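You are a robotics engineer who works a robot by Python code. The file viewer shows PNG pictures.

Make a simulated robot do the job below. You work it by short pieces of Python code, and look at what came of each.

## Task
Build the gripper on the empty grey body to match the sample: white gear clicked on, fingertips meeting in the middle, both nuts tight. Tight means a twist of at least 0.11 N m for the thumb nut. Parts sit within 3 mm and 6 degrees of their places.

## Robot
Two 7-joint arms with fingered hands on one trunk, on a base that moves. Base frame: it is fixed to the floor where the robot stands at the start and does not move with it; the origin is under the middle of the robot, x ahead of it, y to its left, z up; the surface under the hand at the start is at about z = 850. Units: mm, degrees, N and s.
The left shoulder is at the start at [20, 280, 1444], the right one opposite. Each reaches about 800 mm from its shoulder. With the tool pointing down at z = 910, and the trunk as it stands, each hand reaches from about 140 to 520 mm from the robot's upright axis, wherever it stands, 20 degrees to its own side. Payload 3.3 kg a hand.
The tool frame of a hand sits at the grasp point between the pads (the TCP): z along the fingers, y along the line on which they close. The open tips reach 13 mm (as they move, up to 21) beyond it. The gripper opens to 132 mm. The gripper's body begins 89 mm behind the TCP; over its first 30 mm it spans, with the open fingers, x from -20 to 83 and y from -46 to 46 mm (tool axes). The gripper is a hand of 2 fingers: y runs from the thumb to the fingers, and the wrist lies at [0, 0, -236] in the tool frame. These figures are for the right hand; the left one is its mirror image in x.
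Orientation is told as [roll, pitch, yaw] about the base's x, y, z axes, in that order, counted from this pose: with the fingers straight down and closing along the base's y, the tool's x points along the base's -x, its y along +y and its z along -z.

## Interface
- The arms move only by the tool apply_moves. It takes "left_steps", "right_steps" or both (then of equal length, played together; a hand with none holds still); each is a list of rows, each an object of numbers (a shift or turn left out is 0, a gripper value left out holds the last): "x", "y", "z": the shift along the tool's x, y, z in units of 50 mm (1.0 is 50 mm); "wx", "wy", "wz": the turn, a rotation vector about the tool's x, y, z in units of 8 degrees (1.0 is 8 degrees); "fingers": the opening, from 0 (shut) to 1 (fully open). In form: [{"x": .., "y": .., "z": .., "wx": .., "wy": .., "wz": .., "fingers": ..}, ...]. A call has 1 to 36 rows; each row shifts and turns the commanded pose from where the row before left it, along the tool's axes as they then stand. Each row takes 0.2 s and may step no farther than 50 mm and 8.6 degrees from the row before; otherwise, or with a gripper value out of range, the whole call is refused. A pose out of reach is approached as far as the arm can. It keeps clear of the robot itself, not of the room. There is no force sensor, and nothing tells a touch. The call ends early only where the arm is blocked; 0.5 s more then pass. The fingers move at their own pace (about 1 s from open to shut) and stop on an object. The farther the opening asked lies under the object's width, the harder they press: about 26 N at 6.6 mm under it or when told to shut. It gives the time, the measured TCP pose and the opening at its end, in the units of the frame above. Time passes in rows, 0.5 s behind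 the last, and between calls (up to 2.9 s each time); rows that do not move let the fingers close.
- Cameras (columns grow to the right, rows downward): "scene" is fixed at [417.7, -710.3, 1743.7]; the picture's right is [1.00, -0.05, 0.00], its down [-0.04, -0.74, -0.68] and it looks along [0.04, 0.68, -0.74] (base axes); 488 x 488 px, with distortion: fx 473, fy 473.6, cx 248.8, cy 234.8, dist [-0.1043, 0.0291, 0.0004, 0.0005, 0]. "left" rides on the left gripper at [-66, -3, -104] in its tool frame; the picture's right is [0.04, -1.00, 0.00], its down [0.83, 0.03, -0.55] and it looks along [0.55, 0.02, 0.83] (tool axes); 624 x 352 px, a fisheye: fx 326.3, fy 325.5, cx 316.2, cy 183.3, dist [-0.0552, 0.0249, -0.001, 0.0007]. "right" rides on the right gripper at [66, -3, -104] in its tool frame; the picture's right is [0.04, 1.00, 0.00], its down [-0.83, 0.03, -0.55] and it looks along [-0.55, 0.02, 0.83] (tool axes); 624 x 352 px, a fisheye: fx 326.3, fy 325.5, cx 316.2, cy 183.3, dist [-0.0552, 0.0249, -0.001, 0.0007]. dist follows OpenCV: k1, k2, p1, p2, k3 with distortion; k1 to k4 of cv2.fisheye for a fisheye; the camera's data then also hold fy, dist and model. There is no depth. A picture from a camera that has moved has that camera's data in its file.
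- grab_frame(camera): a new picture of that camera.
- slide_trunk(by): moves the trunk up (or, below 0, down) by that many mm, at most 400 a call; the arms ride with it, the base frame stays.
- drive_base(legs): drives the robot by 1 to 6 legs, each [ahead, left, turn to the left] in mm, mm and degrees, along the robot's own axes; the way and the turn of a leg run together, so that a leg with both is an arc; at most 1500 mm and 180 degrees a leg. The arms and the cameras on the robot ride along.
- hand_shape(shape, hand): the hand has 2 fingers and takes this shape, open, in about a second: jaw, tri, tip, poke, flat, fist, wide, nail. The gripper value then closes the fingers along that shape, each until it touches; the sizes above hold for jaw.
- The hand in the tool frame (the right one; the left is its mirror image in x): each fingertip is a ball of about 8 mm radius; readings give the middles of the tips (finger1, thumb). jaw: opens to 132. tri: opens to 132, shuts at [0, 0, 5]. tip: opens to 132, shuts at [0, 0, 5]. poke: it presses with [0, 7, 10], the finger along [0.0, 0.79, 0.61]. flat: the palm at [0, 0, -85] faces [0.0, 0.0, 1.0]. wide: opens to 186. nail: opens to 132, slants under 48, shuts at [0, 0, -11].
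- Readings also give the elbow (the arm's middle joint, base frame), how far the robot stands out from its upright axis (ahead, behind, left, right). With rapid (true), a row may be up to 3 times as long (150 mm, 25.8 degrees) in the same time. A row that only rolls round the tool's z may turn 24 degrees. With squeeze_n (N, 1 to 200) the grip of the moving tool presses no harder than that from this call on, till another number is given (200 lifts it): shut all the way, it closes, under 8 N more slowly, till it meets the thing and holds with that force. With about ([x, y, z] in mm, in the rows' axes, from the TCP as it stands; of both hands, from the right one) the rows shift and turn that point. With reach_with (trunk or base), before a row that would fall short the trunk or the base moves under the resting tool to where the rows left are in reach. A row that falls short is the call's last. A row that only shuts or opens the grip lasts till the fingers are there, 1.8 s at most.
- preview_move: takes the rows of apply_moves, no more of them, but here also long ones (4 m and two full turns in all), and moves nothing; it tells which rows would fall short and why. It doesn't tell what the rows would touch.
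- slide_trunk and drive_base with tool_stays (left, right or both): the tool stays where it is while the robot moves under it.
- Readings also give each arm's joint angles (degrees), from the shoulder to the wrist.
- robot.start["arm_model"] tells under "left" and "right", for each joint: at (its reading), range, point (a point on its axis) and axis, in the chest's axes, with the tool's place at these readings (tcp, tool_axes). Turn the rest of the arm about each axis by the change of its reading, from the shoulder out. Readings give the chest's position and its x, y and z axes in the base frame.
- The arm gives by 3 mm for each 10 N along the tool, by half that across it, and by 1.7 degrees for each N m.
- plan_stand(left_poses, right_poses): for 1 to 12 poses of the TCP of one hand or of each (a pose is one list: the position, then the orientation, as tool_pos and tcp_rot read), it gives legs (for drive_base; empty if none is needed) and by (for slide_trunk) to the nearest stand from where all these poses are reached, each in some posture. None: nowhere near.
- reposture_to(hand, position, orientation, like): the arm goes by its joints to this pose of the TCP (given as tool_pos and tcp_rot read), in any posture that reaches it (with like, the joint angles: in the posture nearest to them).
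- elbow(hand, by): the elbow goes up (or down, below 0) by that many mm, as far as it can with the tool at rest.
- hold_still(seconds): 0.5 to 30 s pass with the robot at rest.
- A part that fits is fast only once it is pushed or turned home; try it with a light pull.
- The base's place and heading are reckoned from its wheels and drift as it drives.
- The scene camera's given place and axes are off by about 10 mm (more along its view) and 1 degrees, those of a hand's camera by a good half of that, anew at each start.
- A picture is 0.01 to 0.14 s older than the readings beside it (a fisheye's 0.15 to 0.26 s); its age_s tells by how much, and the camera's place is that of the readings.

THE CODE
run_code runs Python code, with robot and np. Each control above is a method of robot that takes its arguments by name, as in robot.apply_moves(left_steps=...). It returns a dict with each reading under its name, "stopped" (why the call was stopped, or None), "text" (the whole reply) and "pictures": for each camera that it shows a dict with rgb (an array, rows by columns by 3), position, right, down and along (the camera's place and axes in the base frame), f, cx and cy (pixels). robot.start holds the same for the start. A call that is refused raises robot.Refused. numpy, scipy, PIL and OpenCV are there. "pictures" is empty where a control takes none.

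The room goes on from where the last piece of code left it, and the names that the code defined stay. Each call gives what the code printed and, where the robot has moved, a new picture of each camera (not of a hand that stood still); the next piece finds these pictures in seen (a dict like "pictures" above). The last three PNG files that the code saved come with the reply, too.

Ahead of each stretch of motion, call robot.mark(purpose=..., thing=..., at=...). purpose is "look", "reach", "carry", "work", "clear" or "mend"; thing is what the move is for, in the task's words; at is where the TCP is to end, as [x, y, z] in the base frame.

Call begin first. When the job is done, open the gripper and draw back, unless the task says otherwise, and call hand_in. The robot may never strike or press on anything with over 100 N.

Request:
begin()

```text
The code runs in /workdir/runs/start0.
t: 0.0
left_tool_pos: [328.8, 478.9, 1166.0]
left_tcp_rot: [0.1, 0.1, 0.0]
left_grip_width: 131.8
left_shape: jaw
left_fingertips: [[-0.6, 73.4, 5.2], [-0.1, -75.3, 4.6]]
left_joint angles: [-36.3, 124.5, 15.3, 108.1, -57.0, 18.0, -140.8]
left_elbow: [142.4, 514.8, 1567.9]
right_tool_pos: [347.0, 20.6, 1213.4]
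right_tcp_rot: [0.1, 0.0, -0.1]
right_grip_width: 132.1
right_shape: jaw
right_fingertips: [[-0.3, 74.3, 4.9], [-0.9, -74.3, 5.1]]
right_joint angles: [108.3, -14.8, -96.6, 74.4, -83.8, 19.9, 89.3]
right_elbow: [283.1, -178.8, 1529.4]
trunk travel left (down, up): [-725.0, 36.0]
robot x, y, heading: [-0.5, 3.2, -0.1]
stands out: [420.0, 280.0, 594.0, 340.0]
chest position: [5.4, 2.9, 1443.3]
chest axes: [[1.0, 0.0, -0.0036], [0.0, 1.0, -0.0025], [0.0036, 0.0025, 1.0]]
at 0 s; pictures: scene, right, left
```

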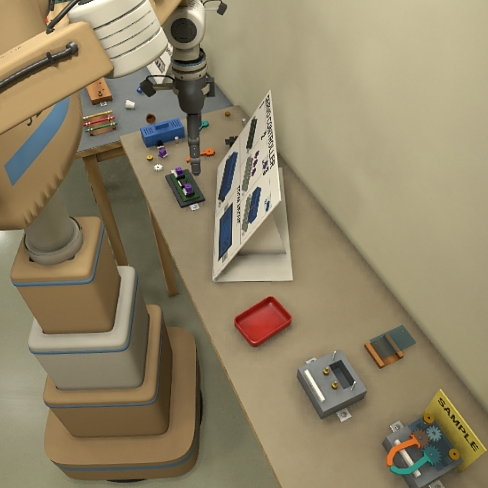

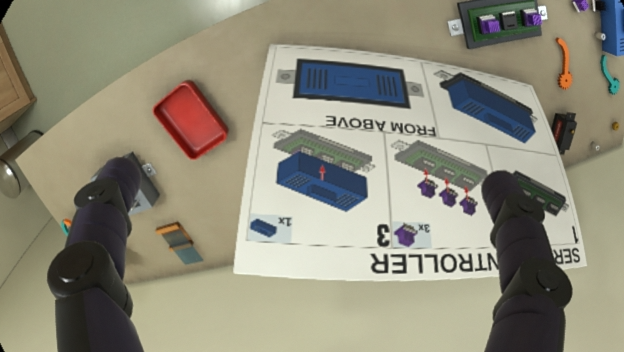

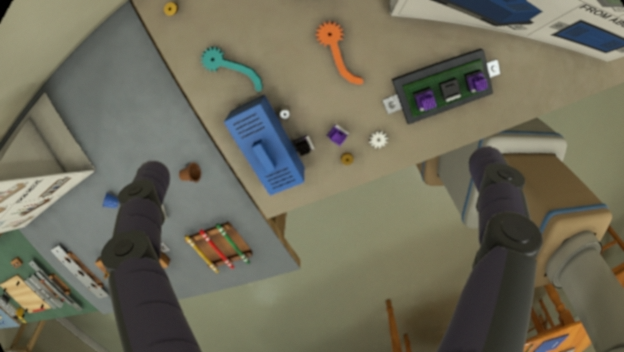

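```python
import numpy as np, cv2, json
from PIL import Image
print(robot.start.keys())
for k,v in robot.start.items():
    if k not in('pictures','text'): print(k, v)
for c,p in robot.start['pictures'].items():
    print(c,{k:(v if k!='rgb' else v.shape) for k,v in p.items()})
def crop(p,box,s,name):
    im=Image.fromarray(np.asarray(p['rgb']).astype(np.uint8)).crop(box)
    im=im.resize((int(im.width*s),int(im.height*s)),Image.BICUBIC); im.save(name); return im
P=robot.start['pictures']
crop(P['scene'],(270,300,488,488),5,'a.png')
crop(P['scene'],(100,70,280,230),6,'b.png')
crop(P['left'],(140,0,520,220),3.5,'c.png')
```

```text
dict_keys(['stopped', 'text', 't', 'left_tool_pos', 'left_tcp_rot', 'left_grip_width', 'left_shape', 'left_fingertips', 'left_joint angles', 'left_elbow', 'right_tool_pos', 'right_tcp_rot', 'right_grip_width', 'right_shape', 'right_fingertips', 'right_joint angles', 'right_elbow', 'trunk travel left (down, up)', 'robot x, y, heading', 'stands out', 'chest position', 'chest axes', 'pictures', 'arm_model'])
stopped None
t 0.0
left_tool_pos [328.8, 478.9, 1166.0]
left_tcp_rot [0.1, 0.1, 0.0]
left_grip_width 131.8
left_shape jaw
left_fingertips [[-0.6, 73.4, 5.2], [-0.1, -75.3, 4.6]]
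left_joint angles [-36.3, 124.5, 15.3, 108.1, -57.0, 18.0, -140.8]
left_elbow [142.4, 514.8, 1567.9]
right_tool_pos [347.0, 20.6, 1213.4]
right_tcp_rot [0.1, 0.0, -0.1]
right_grip_width 132.1
right_shape jaw
right_fingertips [[-0.3, 74.3, 4.9], [-0.9, -74.3, 5.1]]
right_joint angles [108.3, -14.8, -96.6, 74.4, -83.8, 19.9, 89.3]
right_elbow [283.1, -178.8, 1529.4]
trunk travel left (down, up) [-725.0, 36.0]
robot x, y, heading [-0.5, 3.2, -0.1]
stands out [420.0, 280.0, 594.0, 340.0]
chest position [5.4, 2.9, 1443.3]
chest axes [[1.0, 0.0, -0.0036], [0.0, 1.0, -0.0025], [0.0036, 0.0025, 1.0]]
arm_model {'left': {'at': [-36.29, 124.51, 15.33, 108.11, -56.96, 17.96, -140.85], 'range': [[-66.0, 170.0], [-23.0, 147.0], [-147.0, 147.0], [2.0, 144.0], [-84.0, 84.0], [-115.0, 115.0], [-172.0, 172.0]], 'point': [[15.1, 210.6, 1.5], [15.1, 276.7, 1.6], [44.3, 348.5, 41.8], [138.0, 512.1, 124.4], [305.3, 454.2, 31.2], [319.5, 471.5, -36.0], [319.8, 471.7, -91.0]], 'axis': [[0.0, -1.0, -0.0025], [0.808, 0.0015, -0.5891], [-0.3338, -0.8229, -0.4599], [-0.2546, 0.5484, -0.7965], [-0.5993, -0.7359, -0.3151], [-0.775, 0.6319, -0.0017], [-0.0058, -0.0044, 1.0]], 'slides': [False, False, False, False, False, False, False], 'tcp': [320.8, 472.5, -272.3], 'tool_axes': [[-1.0, 0.0007, -0.0058], [0.0007, 1.0, 0.0045], [0.0058, 0.0044, -1.0]]}, 'right': {'at': [108.31, -14.8, -96.57, 74.45, -83.78, 19.9, 89.33], 'range': [[-66.0, 170.0], [-23.0, 147.0], [-147.0, 147.0], [2.0, 144.0], [-84.0, 84.0], [-115.0, 115.0], [-172.0, 172.0]], 'point': [[15.1, -217.7, 0.4], [15.1, -283.8, 0.3], [95.2, -261.5, 27.1], [276.3, -182.4, 84.5], [312.6, 14.1, 75.0], [337.1, 14.1, 8.6], [337.4, 14.3, -46.4]], 'axis': [[0.0, -1.0, -0.0025], [0.3174, 0.0023, -0.9483], [0.9168, 0.2548, 0.3075], [-0.343, 0.1083, 0.9331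], [0.9381, -0.0122, 0.3463], [0.0114, 0.9999, 0.0043], [0.0063, 0.0042, -1.0]], 'slides': [False, False, False, False, False, False, False], 'tcp': [338.6, 15.1, -227.7], 'tool_axes': [[-1.0, -0.0002, -0.0063], [-0.0002, 1.0, 0.0042], [0.0063, 0.0042, -1.0]]}}
scene {'position': array([ 417.7, -710.3, 1743.7]), 'right': array([ 0.9986, -0.0534,  0.    ]), 'down': array([-0.0394, -0.7356, -0.6763]), 'along': array([ 0.0361,  0.6753, -0.7366]), 'f': 473.0, 'cx': 248.8, 'cy': 234.8, 'fy': 473.6, 'dist': array([-0.1043,  0.0291,  0.0004,  0.0005,  0.    ]), 'model': 'radial', 'age_s': 0.096, 'rgb': (488, 488, 3)}
right {'position': array([ 280.6,   18.5, 1316.7]), 'right': array([-0.042 ,  0.9992, -0.0021]), 'down': array([0.8333, 0.0362, 0.5517]), 'along': array([ 0.5513,  0.0214, -0.834 ]), 'f': 326.3, 'cx': 316.2, 'cy': 183.3, 'fy': 325.5, 'dist': array([-0.0552,  0.0249, -0.001 ,  0.0007]), 'model': 'fisheye', 'age_s': 0.238, 'rgb': (352, 624, 3)}
left {'position': array([ 396.6,  476.9, 1270.1]), 'right': array([-0.0413, -0.9991, -0.0012]), 'down': array([-0.8321,  0.0338,  0.5536]), 'along': array([-0.553 ,  0.0238, -0.8328]), 'f': 326.3, 'cx': 316.2, 'cy': 183.3, 'fy': 325.5, 'dist': array([-0.0552,  0.0249, -0.001 ,  0.0007]), 'model': 'fisheye', 'age_s': 0.191, 'rgb': (352, 624, 3)}
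at 0 s; pictures: a.png, b.png, c.png
```

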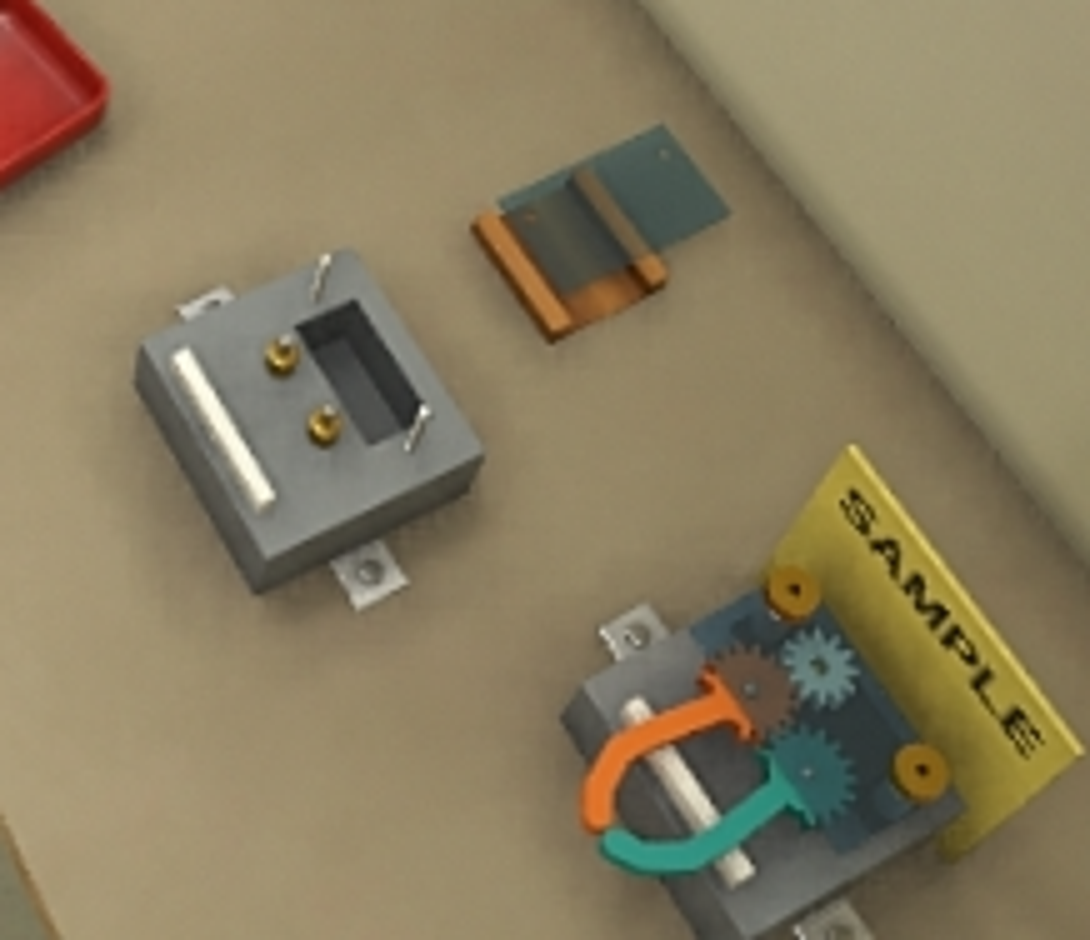

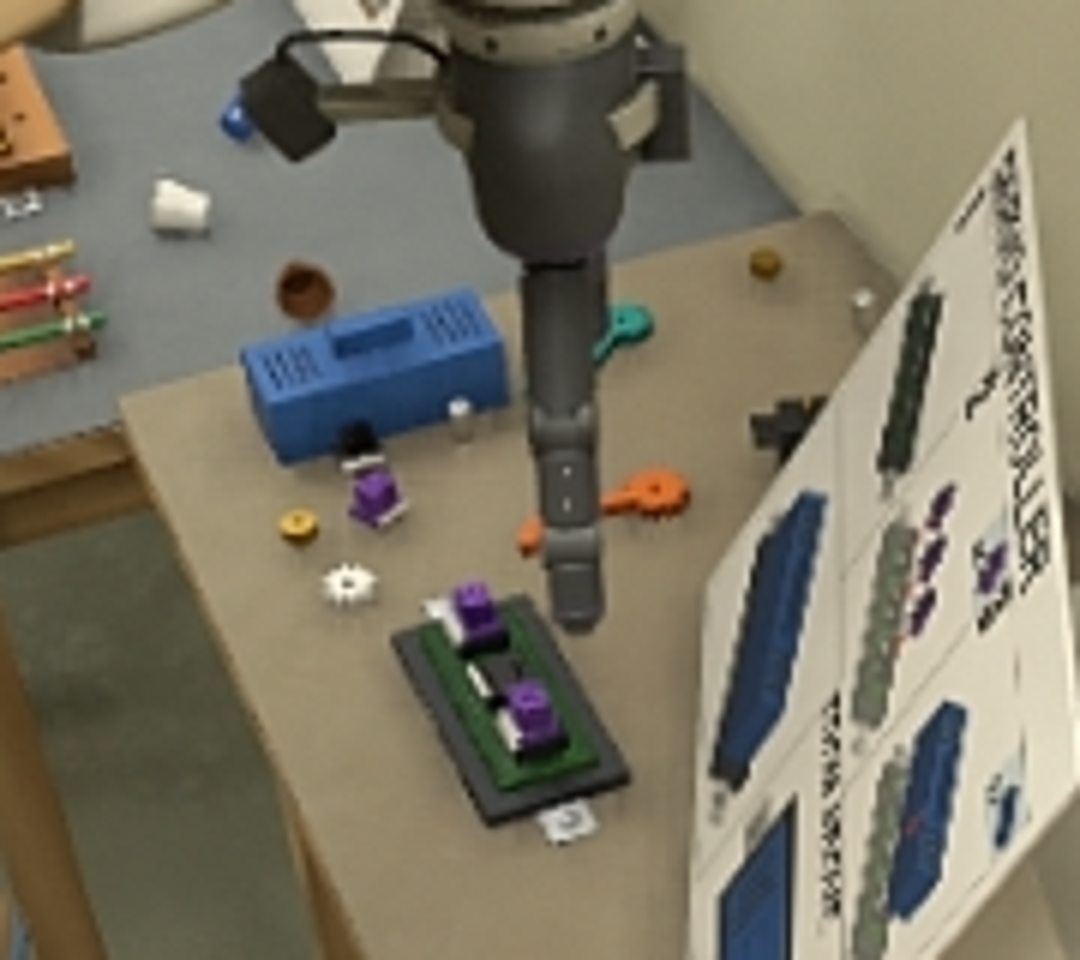

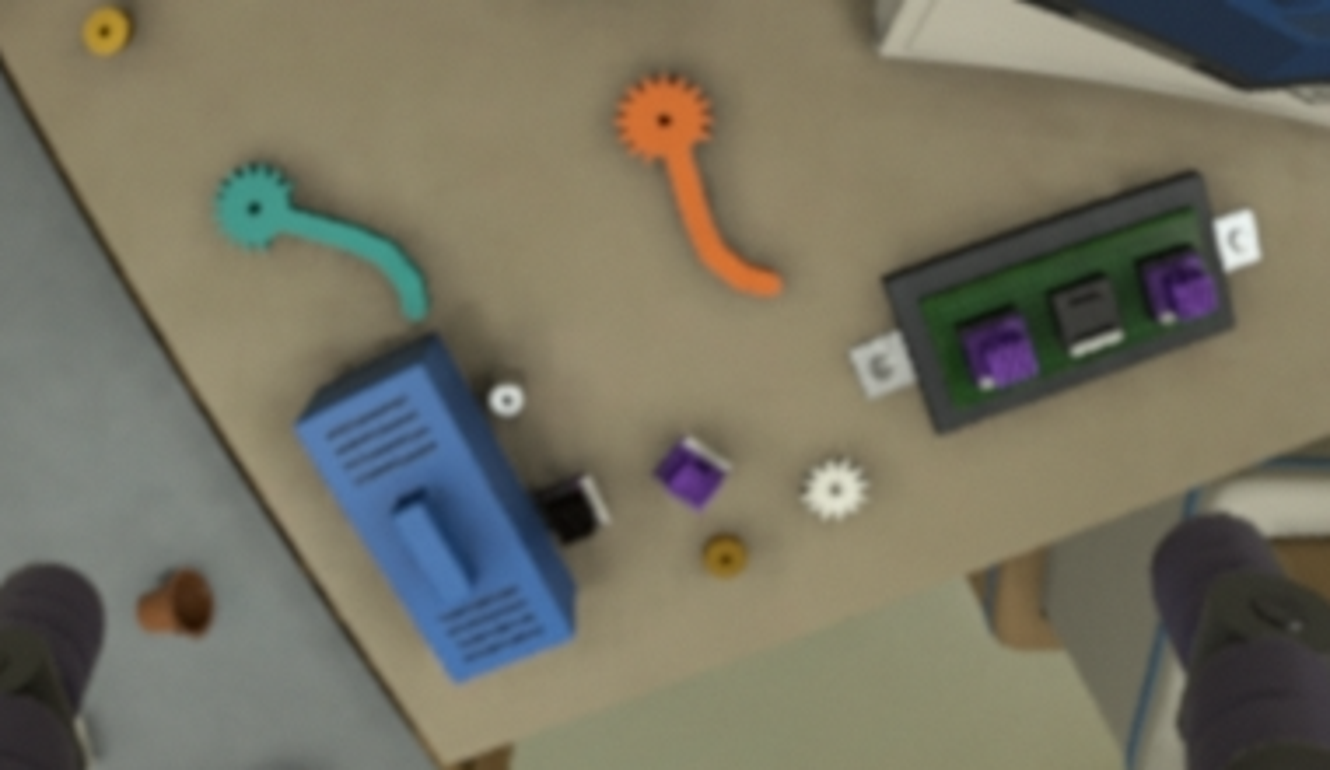

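```python
from scipy.spatial.transform import Rotation as Rot
def ray(p,u,v):
    K=np.array([[p['f'],0,p['cx']],[0,p.get('fy',p['f']),p['cy']],[0,0,1.]])
    pt=np.array([[[u,v]]],float)
    if p['model']=='fisheye': n=cv2.fisheye.undistortPoints(pt,K,np.array(p['dist'],float).reshape(4,1))[0,0]
    else: n=cv2.undistortPoints(pt,K,np.array(p['dist'],float))[0,0]
    d=n[0]*np.array(p['right'])+n[1]*np.array(p['down'])+np.array(p['along'])
    return np.array(p['position'],float),d/np.linalg.norm(d)
def onz(p,u,v,z):
    o,d=ray(p,u,v); return o+d*(z-o[2])/d[2]
def proj(p,X):
    X=np.atleast_2d(np.array(X,float))-np.array(p['position'])
    c=np.stack([X@np.array(p['right']),X@np.array(p['down']),X@np.array(p['along'])],1)
    if p['model']=='fisheye':
        r=np.hypot(c[:,0],c[:,1]); th=np.arctan2(r,c[:,2]); k=p['dist']
        td=th*(1+k[0]*th**2+k[1]*th**4+k[2]*th**6+k[3]*th**8)
        s=td/np.maximum(r,1e-9)
        return np.stack([p['f']*c[:,0]*s+p['cx'],p['fy']*c[:,1]*s+p['cy']],1)
    K=np.array([[p['f'],0,p['cx']],[0,p.get('fy',p['f']),p['cy']],[0,0,1.]])
    return cv2.projectPoints(c,np.zeros(3),np.zeros(3),K,np.array(p['dist'],float))[0][:,0]
def tri(obs):
    A=np.zeros((3,3));b=np.zeros(3)
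    for p,u,v in obs:
        o,d=ray(p,u,v); M=np.eye(3)-np.outer(d,d); A+=M;b+=M@o
    X=np.linalg.solve(A,b)
    return X,[np.round(proj(p,X)[0]-[u,v],1) for p,u,v in obs]
np.set_printoptions(precision=1,suppress=True)
def cp(box,s,x,y): return (box[0]+(x+.5)/s-.5, box[1]+(y+.5)/s-.5)
A=((270,300),5);B=((100,70),6);C=((140,0),3.5)
for n,b,c in [('gear',(349,583),(835,488)),('nut1',(298,522),(725,556)),('nut2',(765,260),(105,31)),('orange',(655,490),(664,120)),('teal',(628,320),(254,208)),('sp1',(460,405),(507,400))]:
    print(n,tri([(P['scene'],*cp(*B,*b)),(P['left'],*cp(*C,*c))]), onz(P['left'],*cp(*C,*c),856))
for n,a,z in [('bodyc1',(140,348),880),('bodyc2',(352,250),880),('bodyc3',(484,455),880),('bodyc4',(266,560),880),('sample nut',(793,590),905),('sample nut',(922,770),905),('plate',(665,125),865),('plate',(732,212),865),('plate',(498,205),865)]:
    print(n,onz(P['scene'],*cp(*A,*a),z))
for n,uv in [('tableedge',(122,139)),('te',(281,487)),('te',(238,106)),('te',(487,413)),('poster',(213,280)),('poster',(293,280)),('tray',(263,321))]:
    print(n,onz(P['scene'],*uv,850))
crop(P['right'],(440,0,624,200),5,'a.png')
crop(P['right'],(30,60,260,290),4.5,'b.png')
```

```text
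gear (array([200.2, 396.5, 854.5]), [array([-2. , -0.8]), array([ 0.6, -4.5])]) [193.8 397.3 856. ]
nut1 (array([171.8, 441.7, 858.9]), [array([-1.8, -0.9]), array([ 0.6, -4.2])]) [163.3 442.4 856. ]
nut2 (array([411.6, 672.5, 849.8]), [array([-1.8,  0.1]), array([-0.6, -4.3])]) [405.2 669.4 856. ]
orange (array([350.9, 462.7, 851.7]), [array([-2.1, -0.2]), array([ 0.1, -4.8])]) [345.  463.1 856. ]
teal (array([332.5, 617.5, 852.3]), [array([-2.7, -0.5]), array([ 0.1, -6.5])]) [324.1 617.6 856. ]
sp1 (array([248.8, 524.4, 867.3]), [array([-2.2, -0.8]), array([ 0.6, -5.4])]) [236.9 527.1 856. ]
bodyc1 [ 537.2 -284.   880. ]
bodyc2 [ 629.1 -246.   880. ]
bodyc3 [ 664.7 -337.4  880. ]
bodyc4 [ 574.1 -373.2  880. ]
sample nut [ 760.  -408.1  905. ]
sample nut [ 787.2 -475.1  905. ]
plate [ 780.5 -186.8  865. ]
plate [ 798.  -231.1  865. ]
plate [ 698.5 -220.9  865. ]
tableedge [ 78.7 545.5 850. ]
te [ 485.8 -493.7  850. ]
te [456.4 713.7 850. ]
te [ 902.8 -389.2  850. ]
poster [369.3 -31.  850. ]
poster [558.  -41.1 850. ]
tray [ 479.  -149.9  850. ]
at 0 s; pictures: a.png, b.png
```

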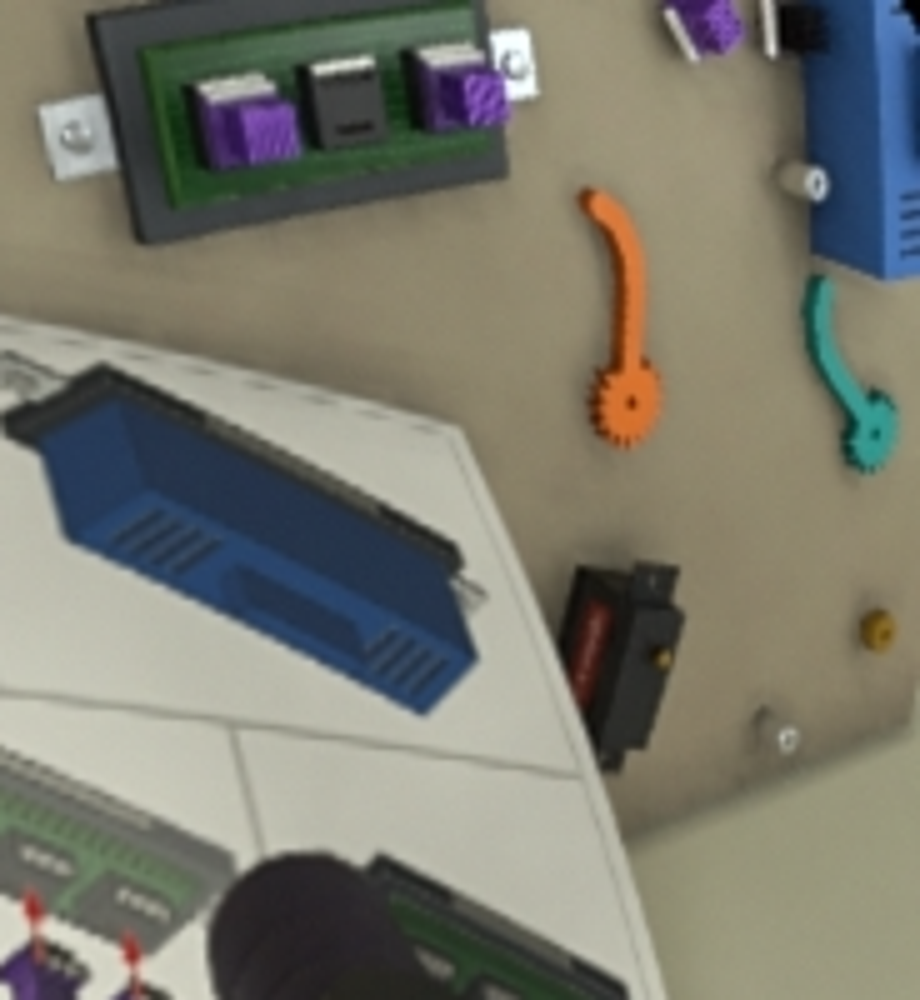

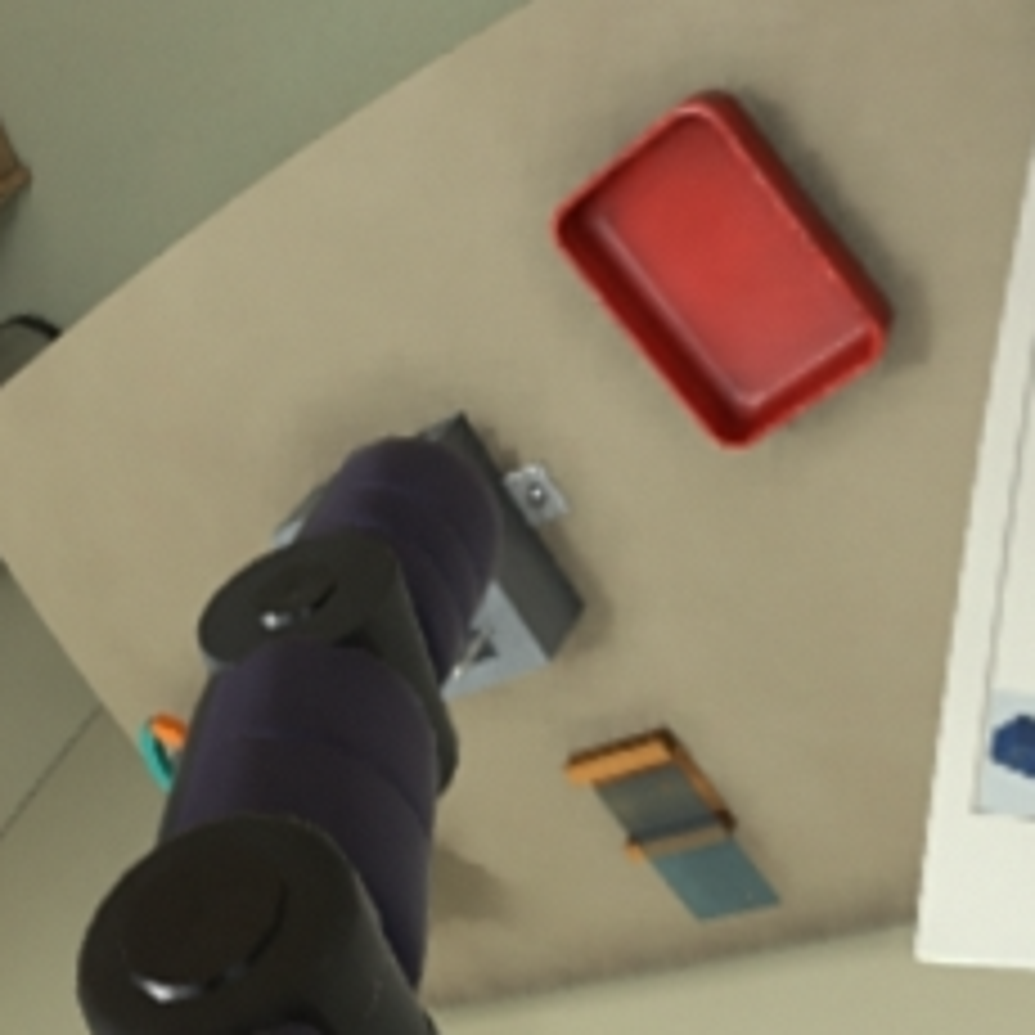

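```python
def grab(cam,n=1):
    ims=[];p=None
    for i in range(n):
        r=robot.grab_frame(camera=cam)
        p=r['pictures'][cam] if 'pictures' in r else r
        ims.append(np.asarray(p['rgb']).astype(float))
    q=dict(p); q['rgb']=np.mean(ims,0); q['r']={k:v for k,v in r.items() if k not in('pictures',)}
    return q
S0=grab('scene',6); L0=grab('left',6); R0=grab('right',6)
print(S0['r'])
crop(S0,(0,0,488,488),2.4,'a.png')
crop(L0,(0,0,624,352),2.2,'b.png')
crop(S0,(370,380,488,488),9,'c.png')
```

```text
{'stopped': None, 'text': 'taken', 'taken': ''}
at 0 s; pictures: a.png, b.png, c.png
```

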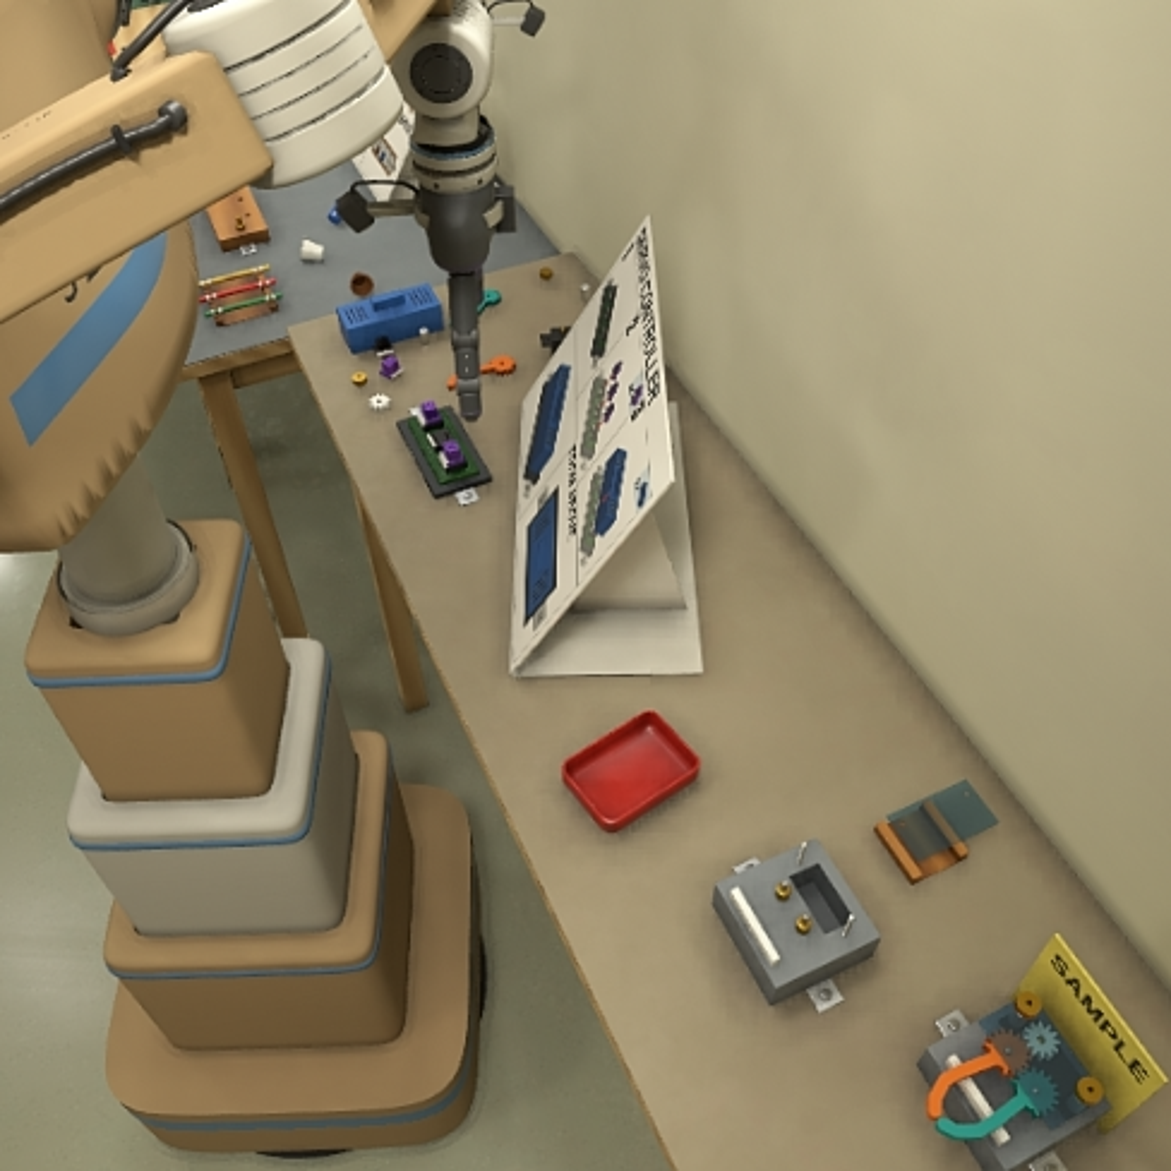

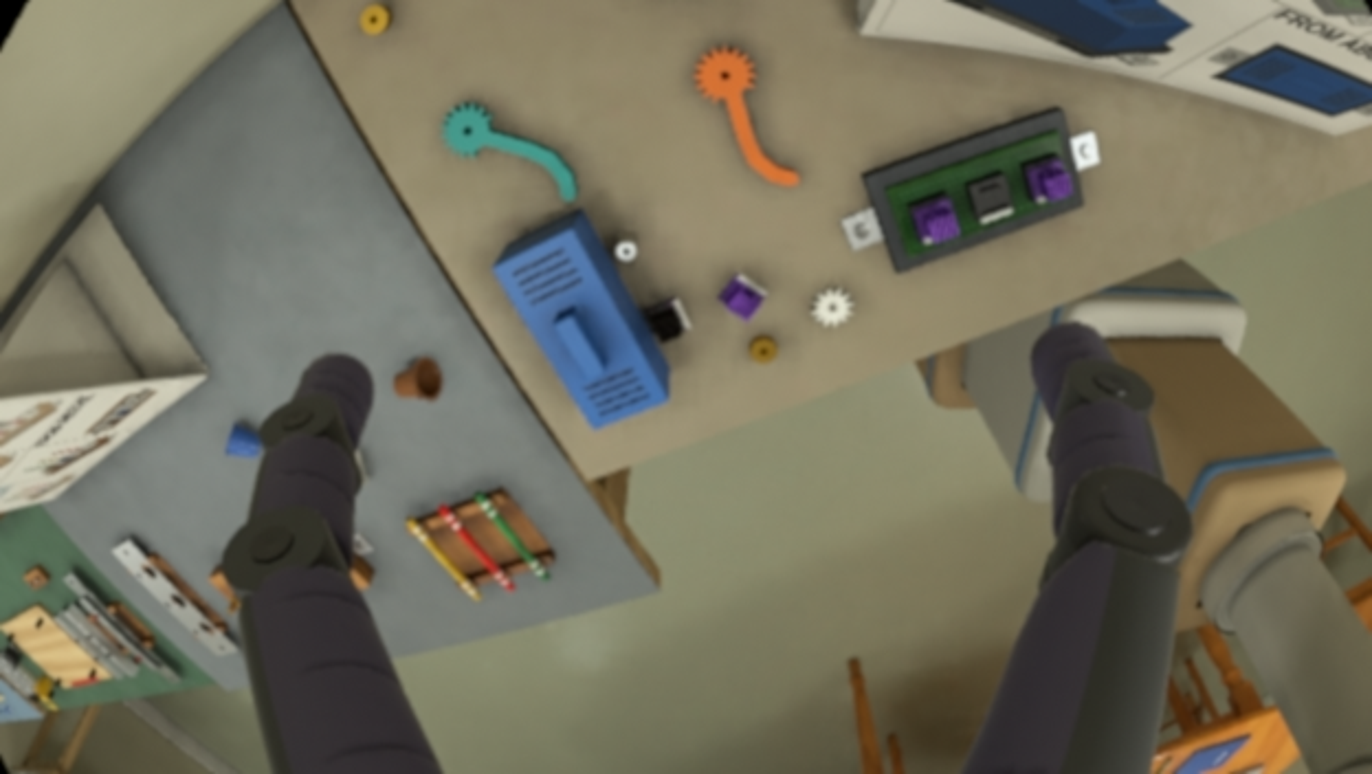

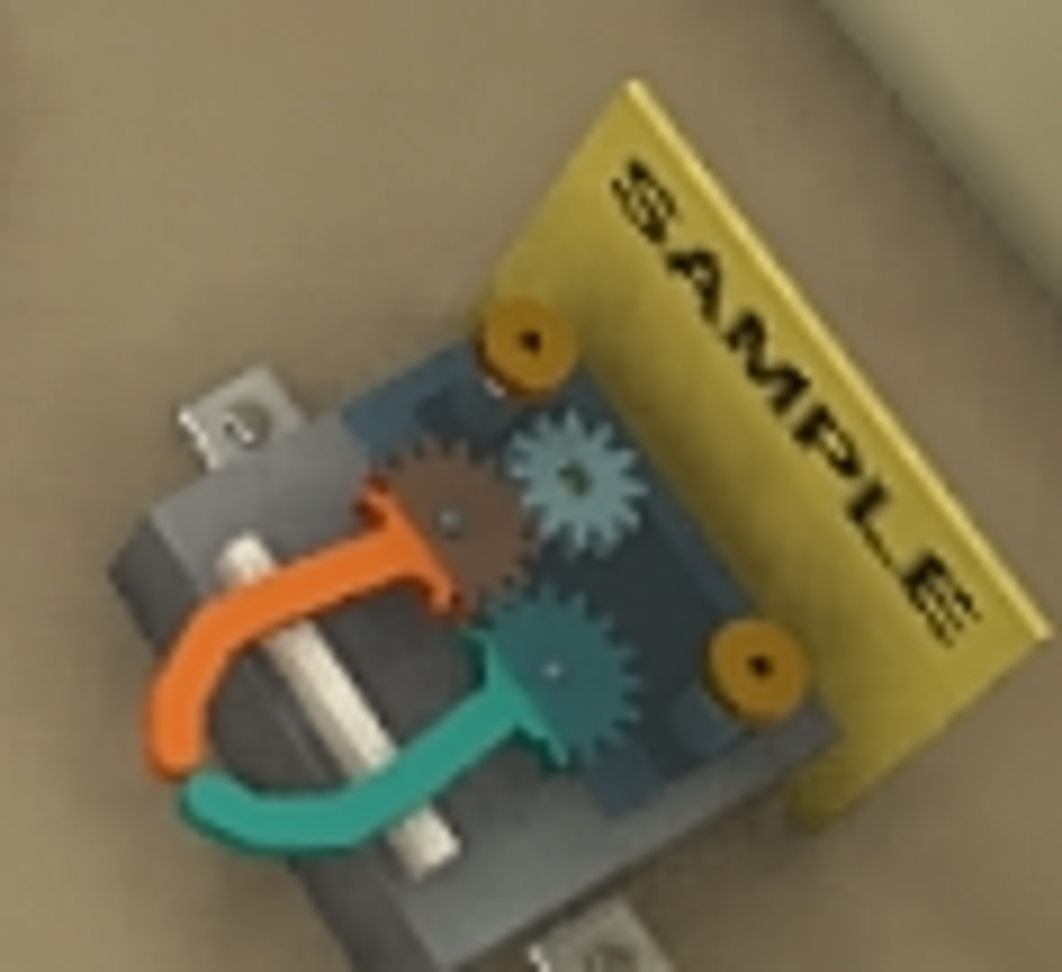

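```python
TH=np.radians(21.4)
Xt=np.array([np.cos(TH),np.sin(TH),0]);Yt=np.array([-np.sin(TH),np.cos(TH),0])
def T(X): X=np.array(X); return np.array([X@Xt,X@Yt,X[2]])
def W(t): return t[0]*Xt+t[1]*Yt+np.array([0,0,t[2] if len(t)>2 else 0])
SA=((0,0),2.4);RA=((440,0),5);LB=((0,0),2.2)
def show(n,X): print(n,np.array(X),'T',T(X))
for n,a,b in [('poster top far',(650,216),(585,266)),('poster top near',(672,478),(234,273)),('poster bot near',(511,672),(270,45)),('poster bot far',(521,403),(531,85))]:
    X,r=tri([(S0,*cp(*SA,*a)),(R0,*b)]); show(n,X); print(r)
X,r=tri([(S0,*cp(*B,862,298)),(R0,*cp(*RA,786,738))]); show('sp2 top',X);print(r)
X,r=tri([(S0,*cp(*B,460,405)),(R0,*cp(*RA,816,183)),(L0,*cp(*C,507,400))]); show('sp1 top',X);print(r)
X,r=tri([(S0,*cp(*B,765,260)),(R0,*cp(*RA,880,630)),(L0,*cp(*C,105,31))]); show('nut2 top',X);print(r)
X,r=tri([(S0,*cp(*B,655,490)),(R0,*cp(*RA,632,403)),(L0,*cp(*C,664,120))]); show('orange',X);print(r)
show('shaft',onz(R0,*cp(*RA,665,655),890))
for a in [(683,608),(648,748),(637,605),(580,567)]: show('servo',onz(R0,*cp(*RA,*a),885 if a[0]>600 else 850))
for n,a,b in [('col top front-left',(247,530),(1200,470)),('col top front-right',(225,675),(1335,455)),('col2 fl',(325,650),(1020,480))]:
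    X,r=tri([(S0,*cp(*SA,*a)),(L0,*cp(*LB,*b))]); show(n,X); print(r)
for a in [(415,710)]: show('leg',onz(S0,*cp(*SA,*a),0))
for a in [(470,820),(470,1100),(110,1080),(300,1115)]: show('base',onz(S0,*cp(*SA,*a),250))
for a in [(383,740),(370,965),(107,965)]: show('col3',onz(S0,*cp(*SA,*a),520))
for a in [(325,650),(305,835),(70,835)]: show('col2',onz(S0,*cp(*SA,*a),750))
for a in [(501,262),(583,211),(668,395),(595,428)]: show('bluebox',onz(L0,*cp(*LB,*a),885))
for a in [(660,588),(590,480),(205,375),(100,205)]: show('tables',onz(L0,*cp(*LB,*a),850))

AM=robot.start['arm_model']
R_DOWN=np.diag([-1.,1,-1])
def rpy2R(rpy): return Rot.from_euler('xyz',rpy,degrees=True).as_matrix()@R_DOWN
def R2rpy(R): return Rot.from_matrix(R@R_DOWN.T).as_euler('xyz',degrees=True)
def fk(h,q,pts=False):
    m=AM[h];R=np.eye(3);t=np.zeros(3);ps=[]
    for i in range(7):
        a=np.array(m['axis'][i]);a=a/np.linalg.norm(a);p=np.array(m['point'][i])
        ps.append(R@p+t)
        Ri=Rot.from_rotvec(a*np.radians(q[i]-m['at'][i])).as_matrix()
        t=R@(p-Ri@p)+t;R=R@Ri
    o=(R@np.array(m['tcp'])+t,R@np.array(m['tool_axes']).T)
    return o+(ps,) if pts else o
from scipy.optimize import least_squares
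def ik(h,p,R,q0,w=0.02):
    rg=np.array(AM[h]['range'])
    def f(q):
        pp,RR=fk(h,q); return np.r_[pp-p,Rot.from_matrix(RR@R.T).as_rotvec()*300,w*(q-q0)]
    s=least_squares(f,np.clip(q0,rg[:,0]+2.1,rg[:,1]-2.1),bounds=(rg[:,0]+2,rg[:,1]-2))
    return s.x,np.linalg.norm(s.fun[:6])
print(robot.start['left_joint angles'])
```

```text
poster top far [ 532.   390.  1110.1] T [ 637.6  169.  1110.1]
[array([-0.4, -3.7]), array([-4.8, -3.2])]
poster top near [ 512.9  -49.5 1122. ] T [ 459.5 -233.2 1122. ]
[array([ 0.2, -0.3]), array([-0.3, -0.6])]
poster bot near [361.2 -41.9 862.1] T [ 321.  -170.8  862.1]
[array([-3.4,  1.1]), array([1.2, 5.5])]
poster bot far [377.9 422.4 815.7] T [505.9 255.4 815.7]
[array([-0.7,  0.6]), array([0.6, 1.4])]
sp2 top [473.3 672.7 826.8] T [686.2 453.7 826.8]
[array([ 0.2, -1.1]), array([-1., -1.])]
sp1 top [244.1 526.3 869.2] T [419.3 401.  869.2]
[array([-3.7, -1.6]), array([-3.5,  3.7]), array([-0.7, -1.5])]
nut2 top [408.6 672.  855.7] T [625.7 476.5 855.7]
[array([-2.8, -1.2]), array([-3.1,  1.2]), array([-1.8, -2. ])]
orange [347.9 465.  854.9] T [493.5 306.  854.9]
[array([-3.1, -1.5]), array([-3.5,  2.1]), array([-1.6, -2.2])]
shaft [425.7 496.  890. ] T [577.4 306.5 890. ]
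servo [407.6 503.1 885. ] T [563.  319.7 885. ]
servo [466.3 511.2 885. ] T [620.7 305.8 885. ]
servo [410.4 476.3 885. ] T [555.9 293.7 885. ]
servo [410.7 473.9 850. ] T [555.3 291.3 850. ]
col top front-left [100.7 104.7 930.4] T [132.   60.7 930.4]
[array([-1.9, -1. ]), array([ 0.5, -2.9])]
col top front-right [104.6 -77.2 930.6] T [  69.2 -110.1  930.6]
[array([-4. , -1.7]), array([ 0.8, -4.6])]
col2 fl [ 64.1 158.5 750.9] T [117.5 124.2 750.9]
[array([-29.6, -19.1]), array([ 13.9, -45. ])]
leg [141.4 536.9  -0. ] T [327.5 448.3  -0. ]
base [273.3 153.8 250. ] T [310.6  43.5 250. ]
base [ 279.7 -251.7  250. ] T [ 168.6 -336.4  250. ]
base [-189.6 -212.3  250. ] T [-254.  -128.5  250. ]
base [  64.6 -262.4  250. ] T [ -35.6 -267.9  250. ]
col3 [184.8 119.7 520. ] T [215.7  44.  520. ]
col3 [ 190.3 -182.3  520. ] T [ 110.6 -239.2  520. ]
col3 [-110.6 -173.1  520. ] T [-166.1 -120.8  520. ]
col2 [154.7  87.1 750. ] T [175.8  24.7 750. ]
col2 [ 158.8 -145.1  750. ] T [  94.9 -193.   750. ]
col2 [ -79.4 -136.9  750. ] T [-123.9  -98.5  750. ]
bluebox [246.7 599.3 885. ] T [448.3 468.  885. ]
bluebox [274.4 546.4 885. ] T [454.9 408.6 885. ]
bluebox [148.4 505.7 885. ] T [322.7 416.6 885. ]
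bluebox [124.3 555.9 885. ] T [318.6 472.2 885. ]
tables [-75.1 528.6 850. ] T [123.  519.6 850. ]
tables [ 50.7 573.2 850. ] T [256.4 515.2 850. ]
tables [163.4 898.7 850. ] T [480.  777.1 850. ]
tables [328.8 958.8 850. ] T [656.  772.7 850. ]
[-36.3, 124.5, 15.3, 108.1, -57.0, 18.0, -140.8]
at 0 s; pictures: none, as the robot has not moved
```

```python
print(L0['position'],L0['right'],L0['along'],R0['position'])
for uv in [(14,158),(149,60),(60,231),(232,263),(125,283)]: show('tbl right',onz(R0,*uv,850))
for a in [(910,735),(625,840)]: show('back edge',onz(R0,*cp(*RA,*a),850))
show('sp2',onz(R0,*cp(*RA,786,738),870)); show('sp1',onz(R0,*cp(*RA,816,183),870));show('nut2',onz(R0,*cp(*RA,880,630),858))
show('sp2 scene',onz(S0,*cp(*B,862,298),870));show('sp1 scene',onz(S0,*cp(*B,460,405),870))
def Rz(a): return Rot.from_euler('z',a,degrees=True).as_matrix()
def reach(h,stand,tr,tp,yawT,q0,tilt=None):
    # stand=(Xt,Yt,heading rel table) ; tp in table frame ; yawT rel table
    Rb=Rz(stand[2]); c=np.array([stand[0],stand[1],1443.3+tr])+Rb@np.array([6,0,0])
    p=Rb.T@(np.array(tp)-c); R=Rb.T@rpy2R([0,0,yawT])
    q,e=ik(h,p,R,np.array(q0,float)); el=Rb@fk(h,q,True)[2][3]+c
    return np.round(q),round(e,1),np.round(el)
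qL=[-36,110,15,80,-57,18,0]; qR=[-36,110,-15,80,-57,-18,0]
for st in [(0,0,-21.4),(40,90,-25),(50,120,-25)]:
    print(st)
    for n,tp,y in [('servo',(585,305,885),167),('teal',(505,450,850),180),('nut2',(626,476,850),180),('sp2',(650,430,865),180)]:
        print(' ',n,reach('left',st,-190,tp,y,qL))
for st in [(50,120,35),(50,120,55)]:
    print(st)
    for n,tp,y in [('gear',(328,298,850),60),('orange',(467,298,850),0),('sp1',(419,401,865),90),('nut1',(318,350,850),60)]:
        print(' ',n,reach('right',st,-190,tp,y,robot.start['right_joint angles']))
print(reach('left',(40,-400,-35),-190,(470,-508,890),90,qL))
print(reach('right',(40,-400,10),-190,(470,-508,890),0,robot.start['right_joint angles']))
r=robot.preview_move(left_steps=[{'x':-2.0,'y':0.4,'z':2.0,'wz':-188/8}]);print(r)
```

```text
[ 396.6  476.9 1270.1] [-0. -1. -0.] [-0.6  0.  -0.8] [ 280.6   18.5 1316.7]
tbl right [ 546.9 -709.9  850. ] T [ 250.2 -860.5  850. ]
tbl right [ 367.2 -242.6  850. ] T [ 253.4 -359.8  850. ]
tbl right [ 770.6 -642.4  850. ] T [ 483.1 -879.3  850. ]
tbl right [ 805.4 -143.9  850. ] T [ 697.4 -427.8  850. ]
tbl right [ 941.8 -482.   850. ] T [ 701.  -792.4  850. ]
back edge [452.6 752.8 850. ] T [696.  535.7 850. ]
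back edge [525.7 559.6 850. ] T [693.7 329.2 850. ]
sp2 [458.2 620.4 870. ] T [653.  410.4 870. ]
sp1 [234.4 533.6 870. ] T [413.  411.3 870. ]
nut2 [403.5 679.6 858. ] T [623.6 485.5 858. ]
sp2 scene [469.7 601.5 870. ] T [656.8 388.6 870. ]
sp1 scene [256.4 515.8 870. ] T [427.  386.7 870. ]
(0, 0, -21.4)
  servo (array([-64., 145.,   3.,  79., -20.,  30.,  57.]), np.float64(19.0), array([ 393.,  321., 1336.]))
  teal (array([-64., 120.,   6.,  78., -31.,  23.,  42.]), np.float64(0.1), array([ 348.,  430., 1296.]))
  nut2 (array([-64., 129.,  -6.,  67., -14.,  33.,  53.]), np.float64(72.6), array([ 367.,  398., 1310.]))
  sp2 (array([-64., 135.,  -5.,  67., -13.,  34.,  59.]), np.float64(74.0), array([ 379.,  370., 1321.]))
(40, 90, -25)
  servo (array([-64., 145.,  15.,  91., -30.,  21.,  64.]), np.float64(1.8), array([ 452.,  380., 1338.]))
  teal (array([-58., 108.,  19., 102., -49.,   2.,  49.]), np.float64(0.0), array([ 379.,  540., 1285.]))
  nut2 (array([-64., 132.,  -4.,  77., -16.,  28.,  60.]), np.float64(27.2), array([ 436.,  452., 1315.]))
  sp2 (array([-64., 139.,  -4.,  76., -14.,  30.,  68.]), np.float64(31.4), array([ 446.,  419., 1326.]))
(50, 120, -25)
  servo (array([-64., 145.,  21.,  94., -34.,  17.,  67.]), np.float64(8.8), array([ 462.,  408., 1339.]))
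  teal (array([-60., 111.,  21., 107., -48.,  -1.,  56.]), np.float64(0.0), array([ 401.,  558., 1289.]))
  nut2 (array([-64., 135.,  -3.,  81., -16.,  26.,  64.]), np.float64(21.8), array([ 451.,  468., 1320.]))
  sp2 (array([-64., 142.,  -3.,  80., -14.,  28.,  72.]), np.float64(26.8), array([ 459.,  433., 1331.]))
(50, 120, 35)
  gear (array([  89.,  -13., -115.,   79.,  -66.,    4.,   67.]), np.float64(0.0), array([ 407.,  132., 1237.]))
  orange (array([  85.,   -6., -112.,   51.,  -70.,    9.,   95.]), np.float64(0.0), array([ 432.,  108., 1218.]))
  sp1 (array([  89.,  -21., -126.,   42.,  -59.,   24.,   17.]), np.float64(36.4), array([ 374.,  154., 1235.]))
  nut1 (array([ 75., -21., -93.,  49., -82., -11.,  45.]), np.float64(4.4), array([ 362.,  152., 1187.]))
(50, 120, 55)
  gear (array([  87.,   11., -111.,  106.,  -70.,   -9.,   89.]), np.float64(0.0), array([ 484.,  196., 1229.]))
  orange (array([  85.,   29., -106.,   93.,  -71.,   -5.,  119.]), np.float64(0.0), array([ 543.,  126., 1222.]))
  sp1 (array([  94.,    3., -124.,   69.,  -59.,   16.,   34.]), np.float64(0.0), array([ 455.,  219., 1260.]))
  nut1 (array([  87.,    3., -112.,   90.,  -68.,   -2.,   83.]), np.float64(0.0), array([ 451.,  221., 1231.]))
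(array([-64., 145.,  46., 115., -43.,   5.,  21.]), np.float64(112.5), array([ 493., -196., 1348.]))
(array([  93.,   17., -110.,   88.,  -71.,    3.,   80.]), np.float64(0.0), array([ 402., -687., 1258.]))
{'stopped': None, 'text': 'left hand would fall short: row 1 (row 1: joint 1, 2 at its end (1 is at the shoulder); short by 11.0 mm and 12.0 degrees; another posture of the arm reaches the last pose; with reach_with the robot looks for a place from which the rows are in reach)\nleft fingertips at the last pose, as now bent (base frame): [[437.0, 424.0, 1062.0], [417.0, 571.0, 1062.0]]', 'left hand would fall short': 'row 1 (row 1: joint 1, 2 at its end (1 is at the shoulder); short by 11.0 mm and 12.0 degrees; another posture of the arm reaches the last pose; with reach_with the robot looks for a place from which the rows are in reach)', 'left fingertips at the last pose, as now bent (base frame)': [[437.0, 424.0, 1062.0], [417.0, 571.0, 1062.0]], 'pictures': {}}
at 0 s; pictures: scene
```

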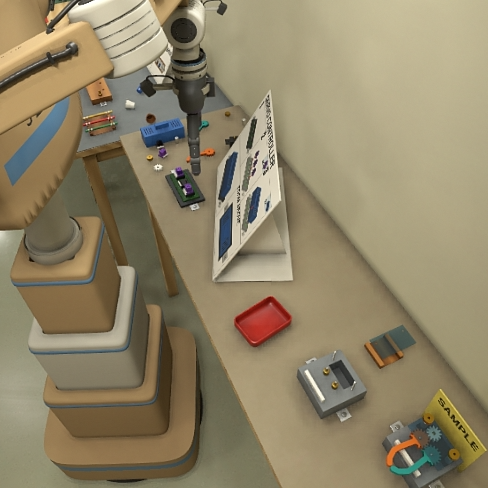

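```python
qL=[95,25,-110,80,-68,0,0]; qR=[95,15,-110,80,-68,0,60]
for st in [(0,0,-21.4),(40,90,-25),(50,120,-25),(50,120,-35)]:
    print(st)
    for n,tp,y in [('servo',(585,305,885),167),('teal',(505,450,850),180),('nut2',(626,476,850),180),('sp2',(655,400,865),180)]:
        print(' ',n,reach('left',st,-190,tp,y,qL))
for st in [(40,-400,-35),(60,-450,-15),(70,-500,0),(80,-500,-5)]:
    print(st,reach('left',st,-190,(470,-508,890),90,qL),reach('right',st,-190,(470,-508,890),0,qR))
q0=np.array(robot.start['left_joint angles'])
for tr,tp,yw in [(0,(400,495,1160),188),(-190,(400,495,1010),188),(-190,(380,490,1010),120)]:
    c=np.array([5.4,2.9,1443.3+tr])
    q1,e=ik('left',np.array(tp)-c,rpy2R([0,0,yw]),np.array(qL,float));print(q1,e)
    for s in np.linspace(0,1,9):
        p,R,ps=fk('left',q0+(q1-q0)*s,True);print('  ',p+c,R2rpy(R),ps[3]+c)
```

```text
(0, 0, -21.4)
  servo (array([  89.,   47., -110.,   54.,  -73.,   12.,   17.]), np.float64(0.0), array([ 394.,  353., 1243.]))
  teal (array([  86.,   73., -113.,   70.,  -64.,    8.,   20.]), np.float64(0.0), array([ 320.,  463., 1237.]))
  nut2 (array([  76.,   43., -145.,   13.,  -43.,   54.,   24.]), np.float64(27.0), array([ 386.,  347., 1179.]))
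  sp2 (array([  81.,   36., -145.,   17.,  -48.,   50.,   28.]), np.float64(28.3), array([ 401.,  310., 1195.]))
(40, 90, -25)
  servo (array([  90.,   52., -106.,   81.,  -74.,    2.,   42.]), np.float64(0.0), array([ 448.,  440., 1247.]))
  teal (array([  89.,   81., -114.,   99.,  -65.,   -4.,   43.]), np.float64(0.0), array([ 361.,  558., 1243.]))
  nut2 (array([  82.,   58., -110.,   47.,  -67.,   15.,   18.]), np.float64(0.0), array([ 432.,  469., 1222.]))
  sp2 (array([  84.,   45., -112.,   39.,  -70.,   17.,   22.]), np.float64(0.0), array([ 457.,  409., 1224.]))
(50, 120, -25)
  servo (array([  89.,   49., -105.,   84.,  -74.,    1.,   47.]), np.float64(0.0), array([ 463.,  455., 1246.]))
  teal (array([  88.,   78., -114.,  105.,  -65.,   -6.,   50.]), np.float64(0.0), array([ 380.,  580., 1242.]))
  nut2 (array([  83.,   60., -108.,   58.,  -67.,   10.,   26.]), np.float64(0.0), array([ 438.,  507., 1226.]))
  sp2 (array([  84.,   47., -107.,   49.,  -72.,   11.,   29.]), np.float64(0.0), array([ 465.,  445., 1227.]))
(50, 120, -35)
  servo (array([  92.,   67., -110.,   99.,  -73.,   -2.,   53.]), np.float64(0.0), array([ 486.,  468., 1252.]))
  teal (array([  89.,   98., -116.,  112.,  -65.,  -10.,   48.]), np.float64(0.0), array([ 383.,  581., 1244.]))
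  nut2 (array([  86.,   80., -113.,   74.,  -64.,    7.,   30.]), np.float64(0.0), array([ 448.,  524., 1240.]))
  sp2 (array([  86.,   69., -109.,   70.,  -69.,    6.,   37.]), np.float64(0.0), array([ 481.,  477., 1239.]))
(40, -400, -35) (array([  91.,   14., -107.,   82.,  -73.,    3.,   13.]), np.float64(0.0), array([ 478., -315., 1252.])) (array([ 81., -21., -93.,  50., -72.,  -7.,  35.]), np.float64(98.9), array([ 181., -686., 1213.]))
(60, -450, -15) (array([  91.,   -7., -111.,   65.,  -72.,   10.,   -2.]), np.float64(0.0), array([ 412., -322., 1252.])) (array([  86.,  -21., -102.,   46.,  -76.,    4.,   53.]), np.float64(29.9), array([ 293., -671., 1230.]))
(70, -500, 0) (array([  93.,  -20., -117.,   54.,  -68.,   19.,  -13.]), np.float64(0.0), array([ 357., -346., 1255.])) (array([  90.,  -17., -110.,   54.,  -74.,   11.,   72.]), np.float64(0.0), array([ 362., -673., 1244.]))
(80, -500, -5) (array([  92.,  -10., -111.,   68.,  -71.,   10.,   -6.]), np.float64(0.0), array([ 400., -327., 1255.])) (array([  85.,  -21., -101.,   47.,  -80.,    3.,   64.]), np.float64(7.6), array([ 347., -677., 1228.]))
[ 106.6   56.4 -114.8   75.   -82.    11.8   25.4] 0.005555824446575442
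   [ 325.7  475.6 1170.8] [ 0.3 -0.2  0. ] [ 143.4  515.  1567.6]
   [ 301.3  545.9 1181.4] [-2.  -3.3 36.5] [  87.2  541.3 1557.5]
   [ 273.1  575.  1162.6] [-6.5  0.9 69.2] [  48.1  559.7 1524.9]
   [ 260.7  566.9 1127.3] [-5.3  9.7 96.9] [  34.   569.6 1481.4]
   [ 269.3  534.7 1093.8] [  2.7  15.7 120.6] [  46.5  571.  1440.6]
   [ 293.7  496.  1075.5] [ 12.   14.6 140.3] [  80.5  564.4 1415.1]
   [ 326.4  469.1 1078. ] [ 15.7   7.8 155.6] [ 125.6  550.9 1413.6]
   [ 363.2  467.1 1104.2] [ 11.2   0.8 170.1] [ 169.   531.6 1438.5]
   [ 400.  495. 1160.] [   0.   -0. -172.] [ 198.5  508.  1486.8]
[ 117.9   54.  -125.6   76.2  -82.    18.6   26.4] 0.007069800846825302
   [325.7 475.6 980.8] [ 0.3 -0.2  0. ] [ 143.4  515.  1377.6]
   [297.4 544.6 991.5] [-2.6 -2.6 37.1] [  83.8  542.2 1367.2]
   [268.5 566.8 970.7] [-7.2  3.2 69.7] [  43.9  560.8 1332. ]
   [259.5 549.3 934.9] [-4.8 13.4 96.9] [  32.5  570.2 1286.1]
   [272.8 508.9 905.3] [  5.1  19.6 120.1] [  50.4  570.5 1246. ]
   [300.  467.3 894.2] [ 15.6  17.3 138.9] [  89.7  562.4 1225.8]
   [333.1 444.4 905.2] [ 19.    8.9 153.2] [ 137.   547.2 1234. ]
   [368.4 453.  941.3] [ 12.9   0.6 168. ] [ 176.8  526.4 1271.1]
   [ 400.  495. 1010.] [   0.   -0. -172.] [ 195.5  501.6 1330.4]
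[ 121.3   57.9 -127.    84.8  -82.    17.1  -37.3] 0.008785119460886762
   [325.7 475.6 980.8] [ 0.3 -0.2  0. ] [ 143.4  515.  1377.6]
   [296.2 541.8 993.4] [-1.9 -3.  28.1] [  83.6  541.2 1369.8]
   [267.  562.1 975.2] [-7.3  0.6 52.2] [  42.4  559.6 1337. ]
   [257.4 544.1 942.6] [-9.9  9.2 70.3] [  28.9  569.6 1292.9]
   [269.3 504.1 915.5] [-7.4 17.9 83.2] [  43.9  571.2 1253.8]
   [294.2 463.1 905.7] [-1.5 22.1 93.1] [  80.   565.3 1233.6]
   [323.7 440.4 916.2] [  4.1  19.6 101. ] [ 124.1  552.8 1240.6]
   [354.2 448.5 948.9] [  5.4  11.1 108.7] [ 161.1  535.4 1275.6]
   [ 380.  490. 1010.] [ -0.  -0. 120.] [ 177.5  514.2 1331.9]
at 0 s; pictures: none, as the robot has not moved
```

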